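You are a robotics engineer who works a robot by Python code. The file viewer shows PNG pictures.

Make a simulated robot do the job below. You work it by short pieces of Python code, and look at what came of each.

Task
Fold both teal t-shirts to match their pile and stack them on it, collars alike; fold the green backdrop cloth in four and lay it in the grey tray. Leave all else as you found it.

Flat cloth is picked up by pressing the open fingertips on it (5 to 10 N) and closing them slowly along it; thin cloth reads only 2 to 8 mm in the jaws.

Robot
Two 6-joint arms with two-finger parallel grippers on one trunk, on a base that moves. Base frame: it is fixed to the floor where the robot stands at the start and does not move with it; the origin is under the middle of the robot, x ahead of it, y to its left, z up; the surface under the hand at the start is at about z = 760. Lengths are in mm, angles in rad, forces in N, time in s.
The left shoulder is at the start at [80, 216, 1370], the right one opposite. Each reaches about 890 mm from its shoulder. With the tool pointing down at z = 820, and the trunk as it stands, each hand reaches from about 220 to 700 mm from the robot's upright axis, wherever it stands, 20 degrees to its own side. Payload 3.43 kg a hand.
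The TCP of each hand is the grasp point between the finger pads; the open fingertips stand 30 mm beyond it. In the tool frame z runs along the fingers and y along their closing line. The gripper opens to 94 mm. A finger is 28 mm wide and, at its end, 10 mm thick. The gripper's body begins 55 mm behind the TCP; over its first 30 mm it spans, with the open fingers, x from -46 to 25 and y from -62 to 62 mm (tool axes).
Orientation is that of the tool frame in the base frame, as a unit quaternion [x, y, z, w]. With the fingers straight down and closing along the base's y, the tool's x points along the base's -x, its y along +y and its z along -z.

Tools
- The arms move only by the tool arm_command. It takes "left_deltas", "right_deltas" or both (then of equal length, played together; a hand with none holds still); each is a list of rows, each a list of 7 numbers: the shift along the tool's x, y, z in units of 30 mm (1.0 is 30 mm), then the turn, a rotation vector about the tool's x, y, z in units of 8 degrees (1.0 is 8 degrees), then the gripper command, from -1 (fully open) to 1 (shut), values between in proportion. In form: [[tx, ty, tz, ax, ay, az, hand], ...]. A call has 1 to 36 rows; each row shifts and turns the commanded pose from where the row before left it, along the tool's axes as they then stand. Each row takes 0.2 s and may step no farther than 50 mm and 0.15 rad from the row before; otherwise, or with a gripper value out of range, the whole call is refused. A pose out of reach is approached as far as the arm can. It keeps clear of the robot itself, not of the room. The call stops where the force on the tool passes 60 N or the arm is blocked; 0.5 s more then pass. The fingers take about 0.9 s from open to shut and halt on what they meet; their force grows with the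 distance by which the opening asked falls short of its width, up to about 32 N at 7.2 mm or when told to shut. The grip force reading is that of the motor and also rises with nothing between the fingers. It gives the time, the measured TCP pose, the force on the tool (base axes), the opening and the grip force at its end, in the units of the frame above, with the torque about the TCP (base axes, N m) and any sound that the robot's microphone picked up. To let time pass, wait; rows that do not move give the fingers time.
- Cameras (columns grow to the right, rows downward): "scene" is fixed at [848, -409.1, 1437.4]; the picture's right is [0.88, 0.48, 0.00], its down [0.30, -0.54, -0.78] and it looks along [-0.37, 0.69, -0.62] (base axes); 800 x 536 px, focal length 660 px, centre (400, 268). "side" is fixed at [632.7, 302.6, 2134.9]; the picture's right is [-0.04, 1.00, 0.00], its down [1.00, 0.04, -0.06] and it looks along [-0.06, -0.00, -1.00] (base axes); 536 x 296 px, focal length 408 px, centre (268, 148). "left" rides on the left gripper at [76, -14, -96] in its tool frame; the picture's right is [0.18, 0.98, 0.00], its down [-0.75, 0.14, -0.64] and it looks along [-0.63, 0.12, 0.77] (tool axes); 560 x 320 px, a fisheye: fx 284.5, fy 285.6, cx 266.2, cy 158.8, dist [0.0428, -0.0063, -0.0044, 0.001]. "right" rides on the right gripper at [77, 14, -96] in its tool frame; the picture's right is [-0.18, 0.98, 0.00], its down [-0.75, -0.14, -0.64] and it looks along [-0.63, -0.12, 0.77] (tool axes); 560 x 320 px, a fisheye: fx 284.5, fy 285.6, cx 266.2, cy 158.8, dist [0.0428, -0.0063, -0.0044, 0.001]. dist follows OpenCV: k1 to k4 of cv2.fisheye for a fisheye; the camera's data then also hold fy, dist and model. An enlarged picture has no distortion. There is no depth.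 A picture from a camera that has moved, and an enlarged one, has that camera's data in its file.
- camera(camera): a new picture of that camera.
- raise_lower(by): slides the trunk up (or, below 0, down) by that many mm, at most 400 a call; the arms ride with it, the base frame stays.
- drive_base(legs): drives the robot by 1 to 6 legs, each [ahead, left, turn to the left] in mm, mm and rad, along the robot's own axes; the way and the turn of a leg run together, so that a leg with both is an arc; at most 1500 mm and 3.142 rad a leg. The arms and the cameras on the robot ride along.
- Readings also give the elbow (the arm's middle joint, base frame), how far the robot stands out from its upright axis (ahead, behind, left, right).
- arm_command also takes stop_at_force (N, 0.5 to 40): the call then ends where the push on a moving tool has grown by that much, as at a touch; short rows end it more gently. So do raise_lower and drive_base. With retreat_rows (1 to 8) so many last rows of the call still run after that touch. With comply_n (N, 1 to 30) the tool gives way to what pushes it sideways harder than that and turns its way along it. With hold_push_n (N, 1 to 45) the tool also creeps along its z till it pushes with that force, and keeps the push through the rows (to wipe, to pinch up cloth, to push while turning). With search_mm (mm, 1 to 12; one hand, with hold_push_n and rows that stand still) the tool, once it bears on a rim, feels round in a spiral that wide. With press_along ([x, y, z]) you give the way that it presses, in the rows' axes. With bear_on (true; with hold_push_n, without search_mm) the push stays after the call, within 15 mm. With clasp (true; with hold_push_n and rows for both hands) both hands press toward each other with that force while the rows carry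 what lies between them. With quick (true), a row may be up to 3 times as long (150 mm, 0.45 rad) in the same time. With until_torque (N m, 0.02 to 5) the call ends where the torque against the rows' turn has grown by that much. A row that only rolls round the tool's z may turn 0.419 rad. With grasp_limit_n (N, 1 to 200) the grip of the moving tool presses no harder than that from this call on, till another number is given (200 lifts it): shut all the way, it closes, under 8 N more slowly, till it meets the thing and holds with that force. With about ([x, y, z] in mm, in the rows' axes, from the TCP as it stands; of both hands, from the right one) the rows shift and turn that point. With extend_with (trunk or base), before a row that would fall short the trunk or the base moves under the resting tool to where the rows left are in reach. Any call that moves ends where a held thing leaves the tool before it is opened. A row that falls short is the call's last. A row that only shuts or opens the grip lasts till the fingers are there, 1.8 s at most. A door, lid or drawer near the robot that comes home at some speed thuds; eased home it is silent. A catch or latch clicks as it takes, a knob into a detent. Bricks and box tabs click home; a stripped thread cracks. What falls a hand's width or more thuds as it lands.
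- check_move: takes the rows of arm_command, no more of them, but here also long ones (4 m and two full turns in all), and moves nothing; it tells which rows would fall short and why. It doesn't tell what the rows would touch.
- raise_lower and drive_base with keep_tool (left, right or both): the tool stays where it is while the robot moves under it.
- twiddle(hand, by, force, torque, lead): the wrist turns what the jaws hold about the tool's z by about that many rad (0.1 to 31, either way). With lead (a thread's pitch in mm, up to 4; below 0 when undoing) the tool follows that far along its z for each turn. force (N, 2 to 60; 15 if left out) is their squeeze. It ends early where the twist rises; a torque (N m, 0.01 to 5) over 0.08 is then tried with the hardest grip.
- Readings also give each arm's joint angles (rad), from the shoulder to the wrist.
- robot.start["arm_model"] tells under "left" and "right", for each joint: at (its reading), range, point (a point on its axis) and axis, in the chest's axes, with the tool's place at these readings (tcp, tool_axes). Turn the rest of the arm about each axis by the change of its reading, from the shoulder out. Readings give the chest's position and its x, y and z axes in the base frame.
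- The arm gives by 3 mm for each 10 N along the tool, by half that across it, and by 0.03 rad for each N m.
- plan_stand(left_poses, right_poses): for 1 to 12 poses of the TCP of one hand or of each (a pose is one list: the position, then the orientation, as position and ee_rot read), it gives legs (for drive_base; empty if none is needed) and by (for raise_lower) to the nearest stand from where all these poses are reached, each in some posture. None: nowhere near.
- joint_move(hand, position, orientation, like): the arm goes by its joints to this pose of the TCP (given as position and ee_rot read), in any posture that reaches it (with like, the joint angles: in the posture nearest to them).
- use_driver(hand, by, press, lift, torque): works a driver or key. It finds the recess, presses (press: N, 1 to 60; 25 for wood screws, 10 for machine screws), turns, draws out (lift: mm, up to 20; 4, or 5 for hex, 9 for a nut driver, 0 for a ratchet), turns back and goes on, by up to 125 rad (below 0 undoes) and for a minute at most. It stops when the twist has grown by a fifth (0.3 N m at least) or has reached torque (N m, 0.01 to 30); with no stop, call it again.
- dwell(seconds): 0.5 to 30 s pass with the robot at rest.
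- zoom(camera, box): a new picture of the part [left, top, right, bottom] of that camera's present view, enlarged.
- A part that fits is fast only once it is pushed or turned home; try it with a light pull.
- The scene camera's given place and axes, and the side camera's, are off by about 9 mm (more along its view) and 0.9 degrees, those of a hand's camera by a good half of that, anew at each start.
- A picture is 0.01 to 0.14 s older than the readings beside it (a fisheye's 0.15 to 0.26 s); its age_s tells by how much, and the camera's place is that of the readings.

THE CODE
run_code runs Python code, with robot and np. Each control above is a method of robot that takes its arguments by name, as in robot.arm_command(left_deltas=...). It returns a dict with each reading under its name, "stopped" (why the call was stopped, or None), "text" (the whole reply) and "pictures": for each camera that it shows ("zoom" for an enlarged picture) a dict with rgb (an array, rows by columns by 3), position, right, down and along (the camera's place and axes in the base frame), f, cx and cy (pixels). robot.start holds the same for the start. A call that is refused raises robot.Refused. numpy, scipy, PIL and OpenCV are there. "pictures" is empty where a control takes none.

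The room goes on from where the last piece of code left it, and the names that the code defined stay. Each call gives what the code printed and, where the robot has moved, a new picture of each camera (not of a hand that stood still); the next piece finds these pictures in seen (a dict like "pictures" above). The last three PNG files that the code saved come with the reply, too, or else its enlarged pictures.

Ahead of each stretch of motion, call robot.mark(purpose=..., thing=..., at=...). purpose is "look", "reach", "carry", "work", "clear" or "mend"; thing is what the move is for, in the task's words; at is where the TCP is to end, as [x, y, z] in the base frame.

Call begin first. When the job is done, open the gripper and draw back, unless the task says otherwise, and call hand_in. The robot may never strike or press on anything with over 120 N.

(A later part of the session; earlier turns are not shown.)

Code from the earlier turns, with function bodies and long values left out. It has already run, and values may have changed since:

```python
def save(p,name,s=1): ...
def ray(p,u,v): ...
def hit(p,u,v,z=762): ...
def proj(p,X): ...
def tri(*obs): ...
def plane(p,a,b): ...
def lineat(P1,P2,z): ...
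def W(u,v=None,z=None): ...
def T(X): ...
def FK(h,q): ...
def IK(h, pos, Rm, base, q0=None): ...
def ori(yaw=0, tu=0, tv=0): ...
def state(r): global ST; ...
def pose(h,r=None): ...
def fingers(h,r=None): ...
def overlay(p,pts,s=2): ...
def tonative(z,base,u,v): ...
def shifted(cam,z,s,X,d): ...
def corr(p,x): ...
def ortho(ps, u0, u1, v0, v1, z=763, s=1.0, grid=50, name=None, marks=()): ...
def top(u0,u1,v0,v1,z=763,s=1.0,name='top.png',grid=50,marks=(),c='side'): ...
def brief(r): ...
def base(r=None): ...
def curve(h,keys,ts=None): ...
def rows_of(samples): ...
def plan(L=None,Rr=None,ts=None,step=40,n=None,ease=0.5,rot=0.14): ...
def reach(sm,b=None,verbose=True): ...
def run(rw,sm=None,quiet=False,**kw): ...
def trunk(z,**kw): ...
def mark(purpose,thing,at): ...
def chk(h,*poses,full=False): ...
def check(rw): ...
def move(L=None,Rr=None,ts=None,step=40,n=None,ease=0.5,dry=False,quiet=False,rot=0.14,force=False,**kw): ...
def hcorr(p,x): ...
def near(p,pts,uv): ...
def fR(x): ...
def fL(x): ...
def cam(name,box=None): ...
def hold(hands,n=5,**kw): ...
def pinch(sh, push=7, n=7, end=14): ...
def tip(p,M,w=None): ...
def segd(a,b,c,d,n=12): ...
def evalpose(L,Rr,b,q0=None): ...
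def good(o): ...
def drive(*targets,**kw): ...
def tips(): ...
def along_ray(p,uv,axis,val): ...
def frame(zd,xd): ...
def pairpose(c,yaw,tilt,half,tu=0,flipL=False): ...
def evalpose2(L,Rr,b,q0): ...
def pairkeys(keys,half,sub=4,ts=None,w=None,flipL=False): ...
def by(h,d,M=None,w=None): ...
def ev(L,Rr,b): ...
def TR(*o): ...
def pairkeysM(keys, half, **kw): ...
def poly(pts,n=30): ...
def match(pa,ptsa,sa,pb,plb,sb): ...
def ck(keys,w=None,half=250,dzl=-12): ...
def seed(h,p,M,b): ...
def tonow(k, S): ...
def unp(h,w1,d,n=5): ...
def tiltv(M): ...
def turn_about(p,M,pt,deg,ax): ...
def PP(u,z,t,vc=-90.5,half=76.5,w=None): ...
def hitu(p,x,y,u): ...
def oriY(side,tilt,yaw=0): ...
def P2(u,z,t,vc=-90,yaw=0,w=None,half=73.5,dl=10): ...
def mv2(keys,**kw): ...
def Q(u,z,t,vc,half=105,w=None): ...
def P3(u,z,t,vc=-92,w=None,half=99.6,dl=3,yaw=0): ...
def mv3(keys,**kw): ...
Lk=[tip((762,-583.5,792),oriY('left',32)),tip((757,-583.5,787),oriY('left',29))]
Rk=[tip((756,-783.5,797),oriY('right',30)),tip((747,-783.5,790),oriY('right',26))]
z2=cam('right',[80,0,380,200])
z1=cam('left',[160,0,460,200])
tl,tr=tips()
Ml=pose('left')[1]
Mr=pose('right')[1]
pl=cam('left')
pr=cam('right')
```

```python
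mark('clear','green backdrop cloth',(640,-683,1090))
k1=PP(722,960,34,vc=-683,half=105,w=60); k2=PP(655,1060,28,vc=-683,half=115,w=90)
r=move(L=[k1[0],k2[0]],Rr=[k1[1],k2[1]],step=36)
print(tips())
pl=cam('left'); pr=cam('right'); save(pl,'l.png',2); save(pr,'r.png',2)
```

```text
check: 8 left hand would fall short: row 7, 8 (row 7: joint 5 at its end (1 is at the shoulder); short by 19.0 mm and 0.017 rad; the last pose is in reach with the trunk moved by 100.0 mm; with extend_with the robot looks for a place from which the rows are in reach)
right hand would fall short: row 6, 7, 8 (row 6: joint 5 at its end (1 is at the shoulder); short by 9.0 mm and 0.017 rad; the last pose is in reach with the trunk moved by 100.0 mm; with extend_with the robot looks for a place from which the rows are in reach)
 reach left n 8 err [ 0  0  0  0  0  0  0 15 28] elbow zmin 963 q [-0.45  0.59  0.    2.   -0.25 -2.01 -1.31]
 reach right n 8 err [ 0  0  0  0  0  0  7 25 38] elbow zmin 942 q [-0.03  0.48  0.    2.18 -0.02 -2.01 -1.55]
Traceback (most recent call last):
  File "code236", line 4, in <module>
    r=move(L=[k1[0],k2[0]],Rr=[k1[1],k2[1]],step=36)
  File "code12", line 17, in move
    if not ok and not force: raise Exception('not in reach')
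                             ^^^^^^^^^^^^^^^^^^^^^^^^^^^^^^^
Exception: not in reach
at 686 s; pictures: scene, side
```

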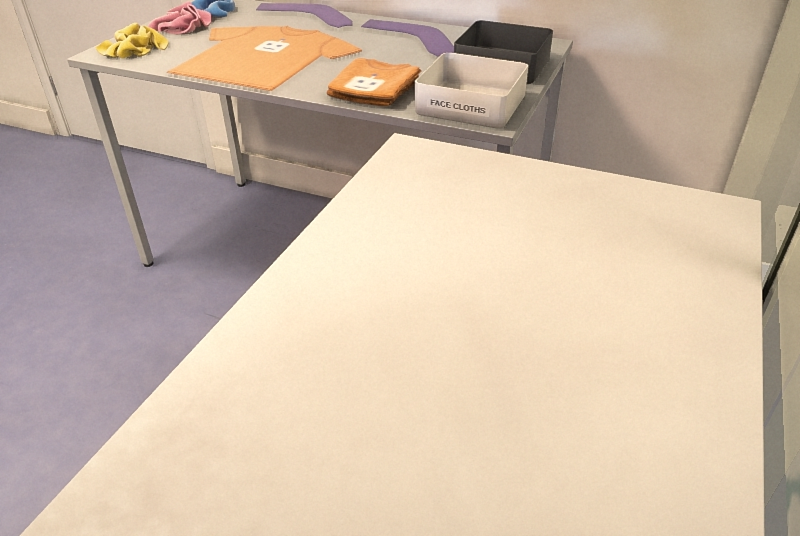

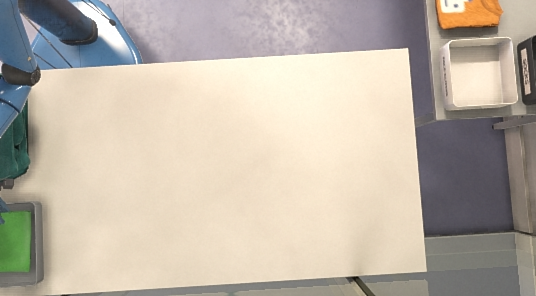

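```python
k1=PP(722,945,34,vc=-683,half=108,w=90)
r=move(L=[k1[0]],Rr=[k1[1]],n=5,quiet=True)
r=trunk(1395)
print(tips())
pl=cam('left'); pr=cam('right'); save(pl,'l.png',2); save(pr,'r.png',2)
ortho([pl,pr],660,1000,-900,-480,772,2.0,50,'o.png',())
```

```text
t=689.2 stopped=None base=[  66.34 -598.66    0.01 1395.1 ]
 left p=[ 704.9 -575.3 1088.4] z=[ 0.56 -0.   -0.83] y=[0.83 0.   0.56] F=[-1.2  0.5 -0.9] w=89.9 gf=0.1 q=[-0.42  0.51  0.    1.7  -0.23 -1.65 -1.24]
 right p=[ 705.4 -790.6 1089.3] z=[ 0.56 -0.01 -0.83] y=[-0.83 -0.   -0.56] F=[ 1.3 -1.4  0.3] w=89.9 gf=0.2 q=[-0.04  0.42  0.    1.87 -0.04 -1.7  -1.53]
[array([ 721.81, -575.39, 1063.62]), array([ 722.16, -790.88, 1064.4 ])]
at 689 s; pictures: scene, right, left, side, l.png, r.png, o.png
```

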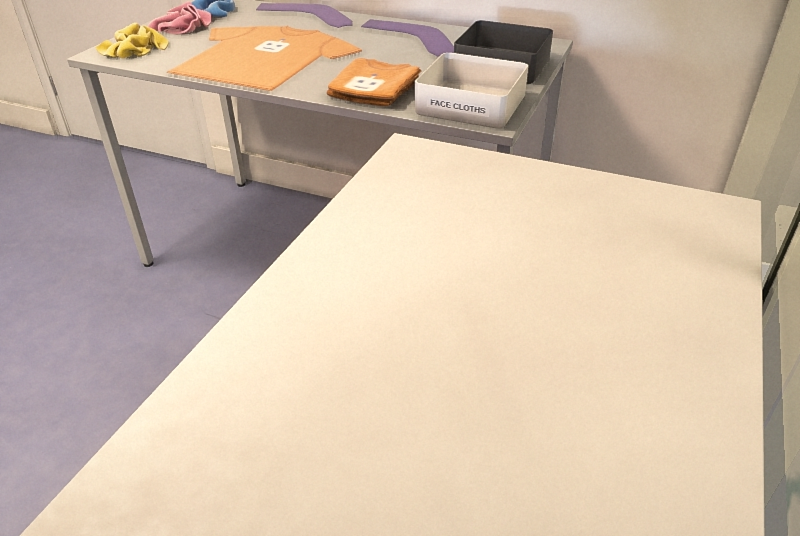

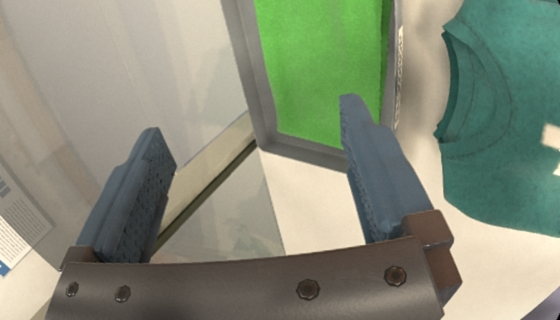

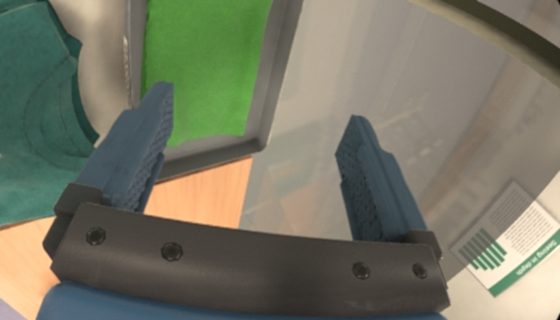

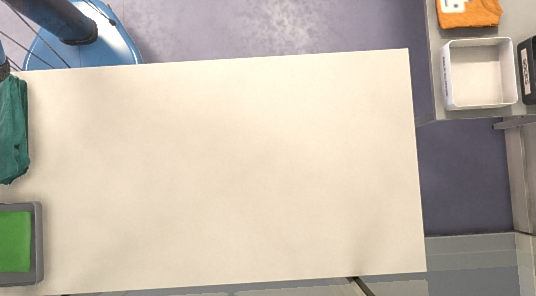

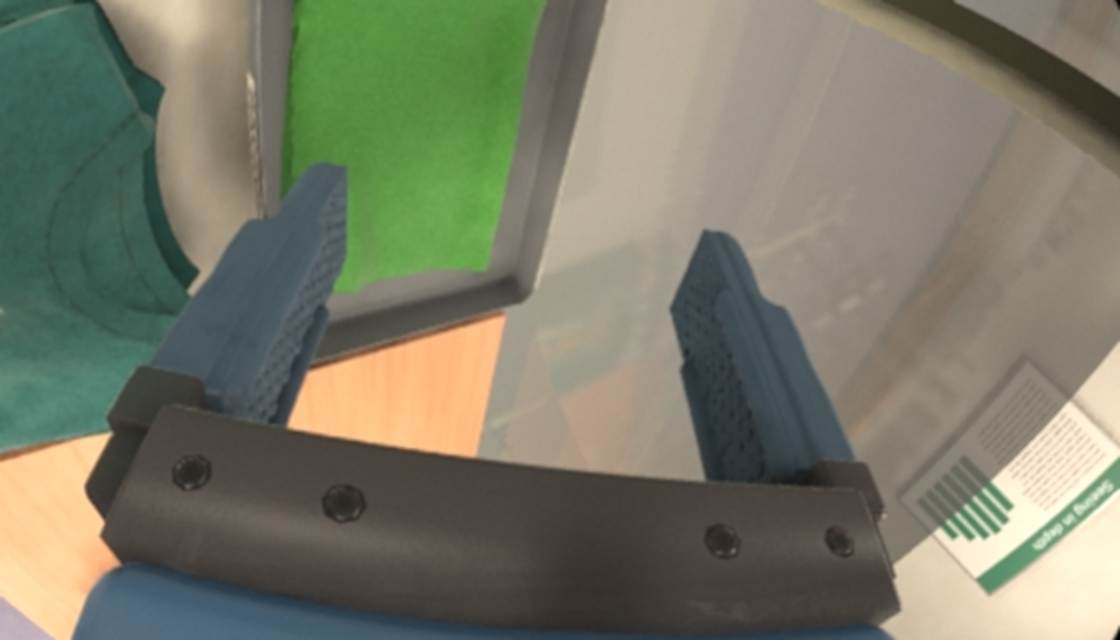

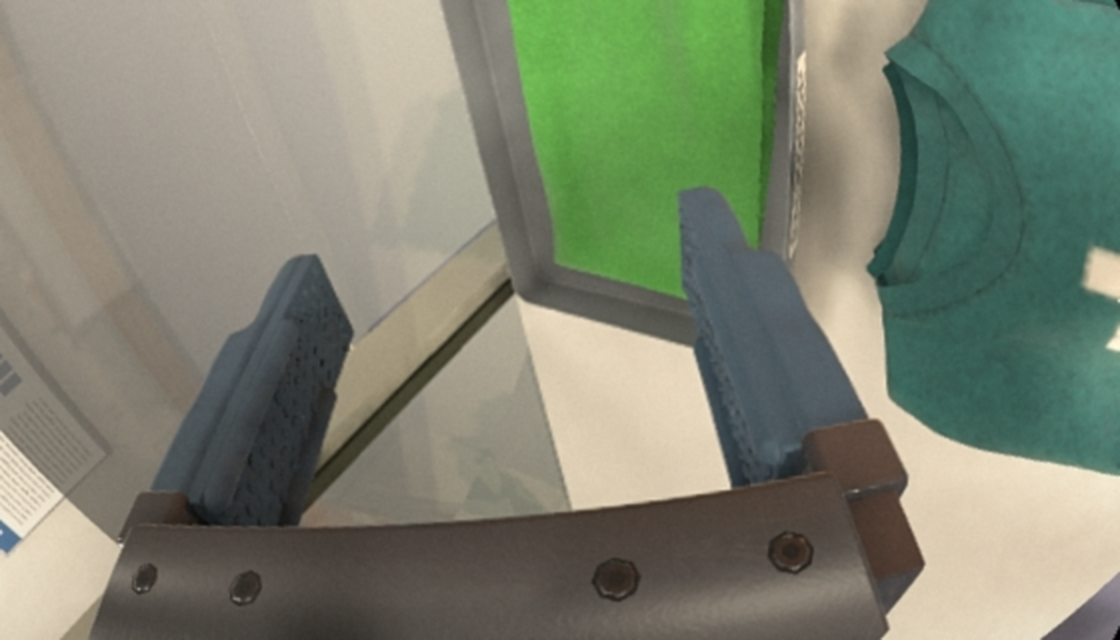

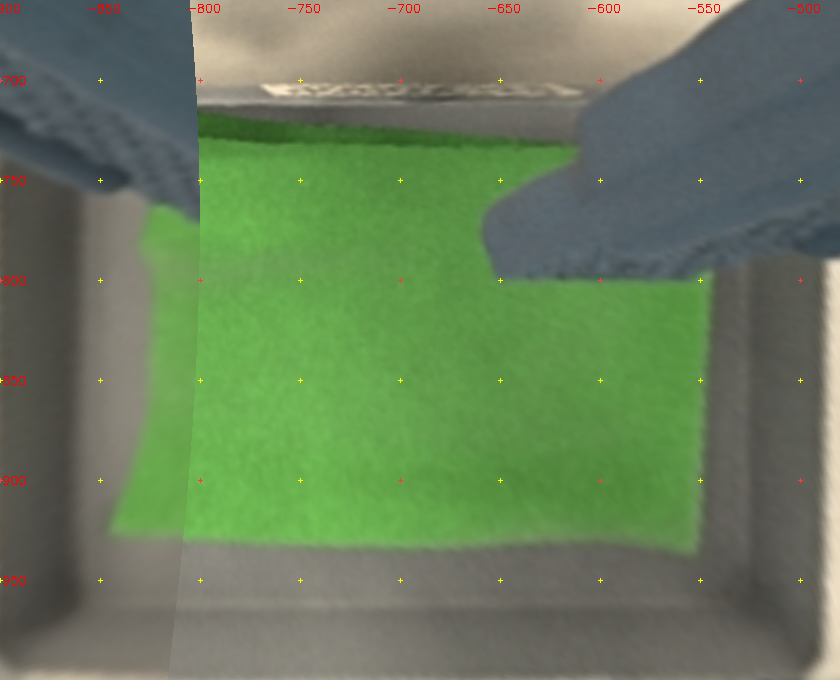

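```python
mark('clear','green backdrop cloth',(290,-683,1090))
r=drive((-350,-590,0))
print(tips())
pl=cam('left'); pr=cam('right'); save(pl,'l.png',2); save(pr,'r.png',2)
ortho([pl,pr],240,700,-900,-480,835,2.0,50,'o.png',())
```

```text
t=692.4 stopped=None base=[-344.7  -586.09    0.   1395.1 ]
 left p=[ 290.2 -568.1 1089.8] z=[ 0.56 -0.   -0.83] y=[0.83 0.   0.56] F=[-0.6  0.4  0. ] w=89.9 gf=0.1 q=[-0.42  0.52  0.    1.7  -0.23 -1.66 -1.24]
 right p=[ 289.8 -783.2 1090.8] z=[ 0.56 -0.01 -0.83] y=[-0.83  0.   -0.56] F=[ 1.4 -2.8 -1.3] w=89.9 gf=0.1 q=[-0.04  0.42  0.    1.87 -0.04 -1.7  -1.53]
[array([ 307.06, -568.18, 1064.98]), array([ 306.56, -783.5 , 1065.95])]
at 692 s; pictures: scene, right, left, side, l.png, r.png, o.png
```

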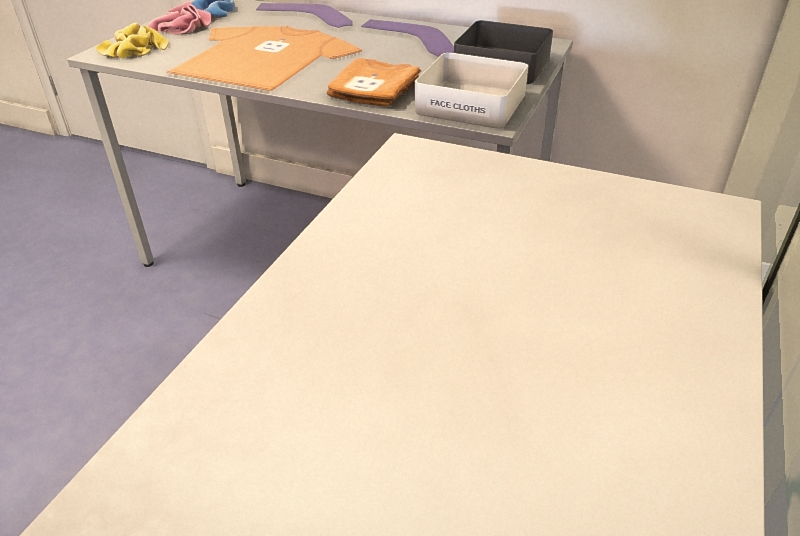

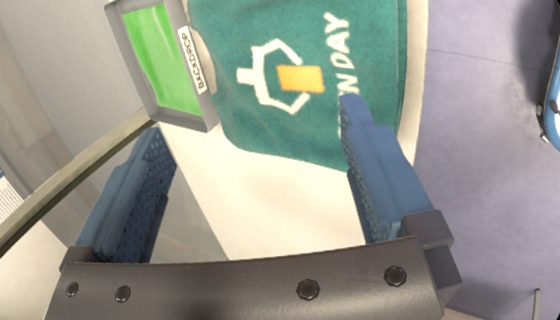

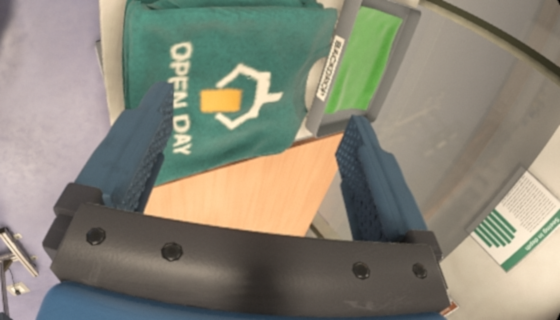

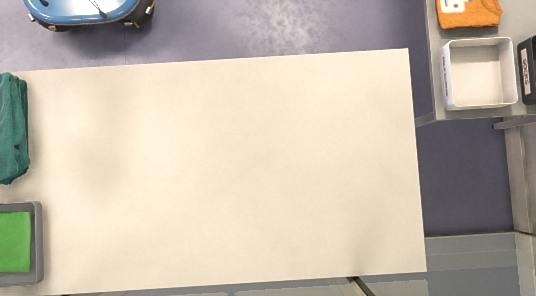

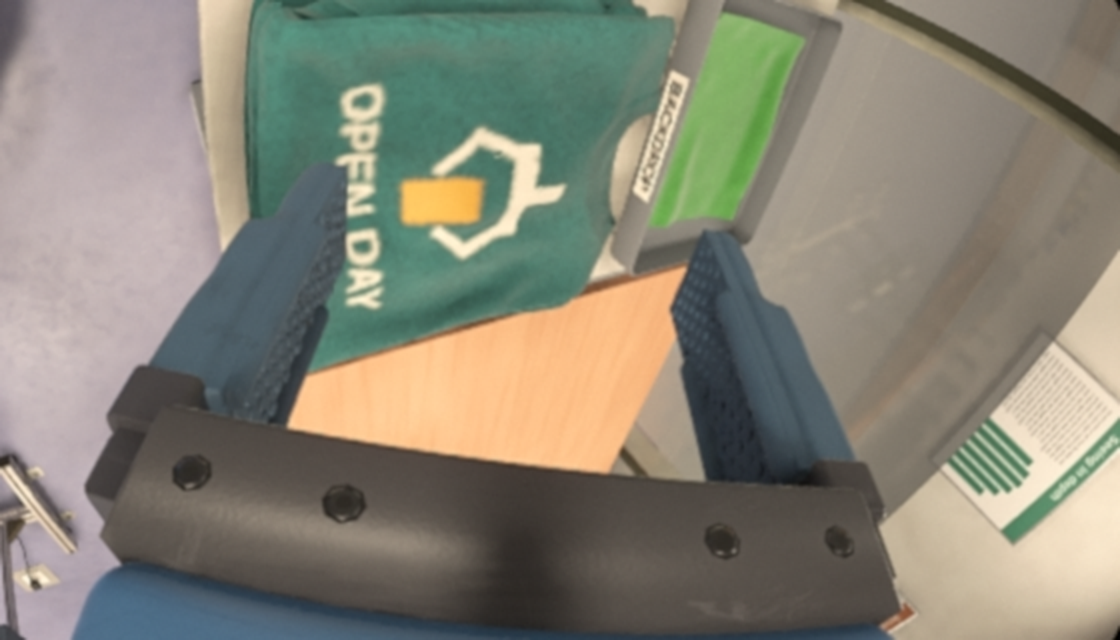

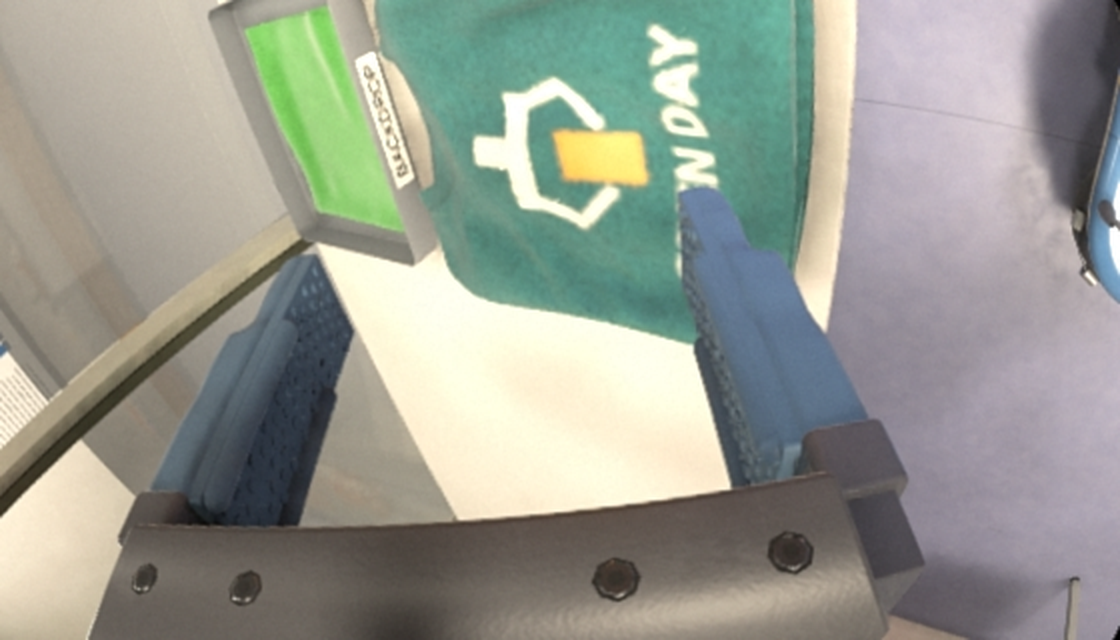

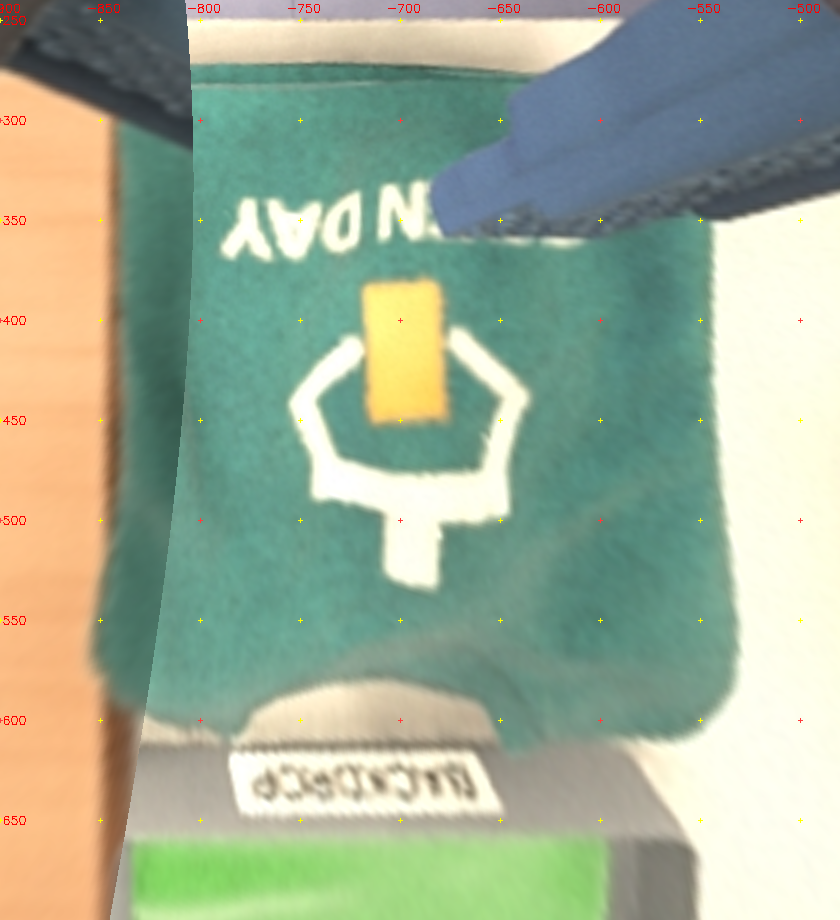

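Request:
hand_in()

```text
Handed in.
```

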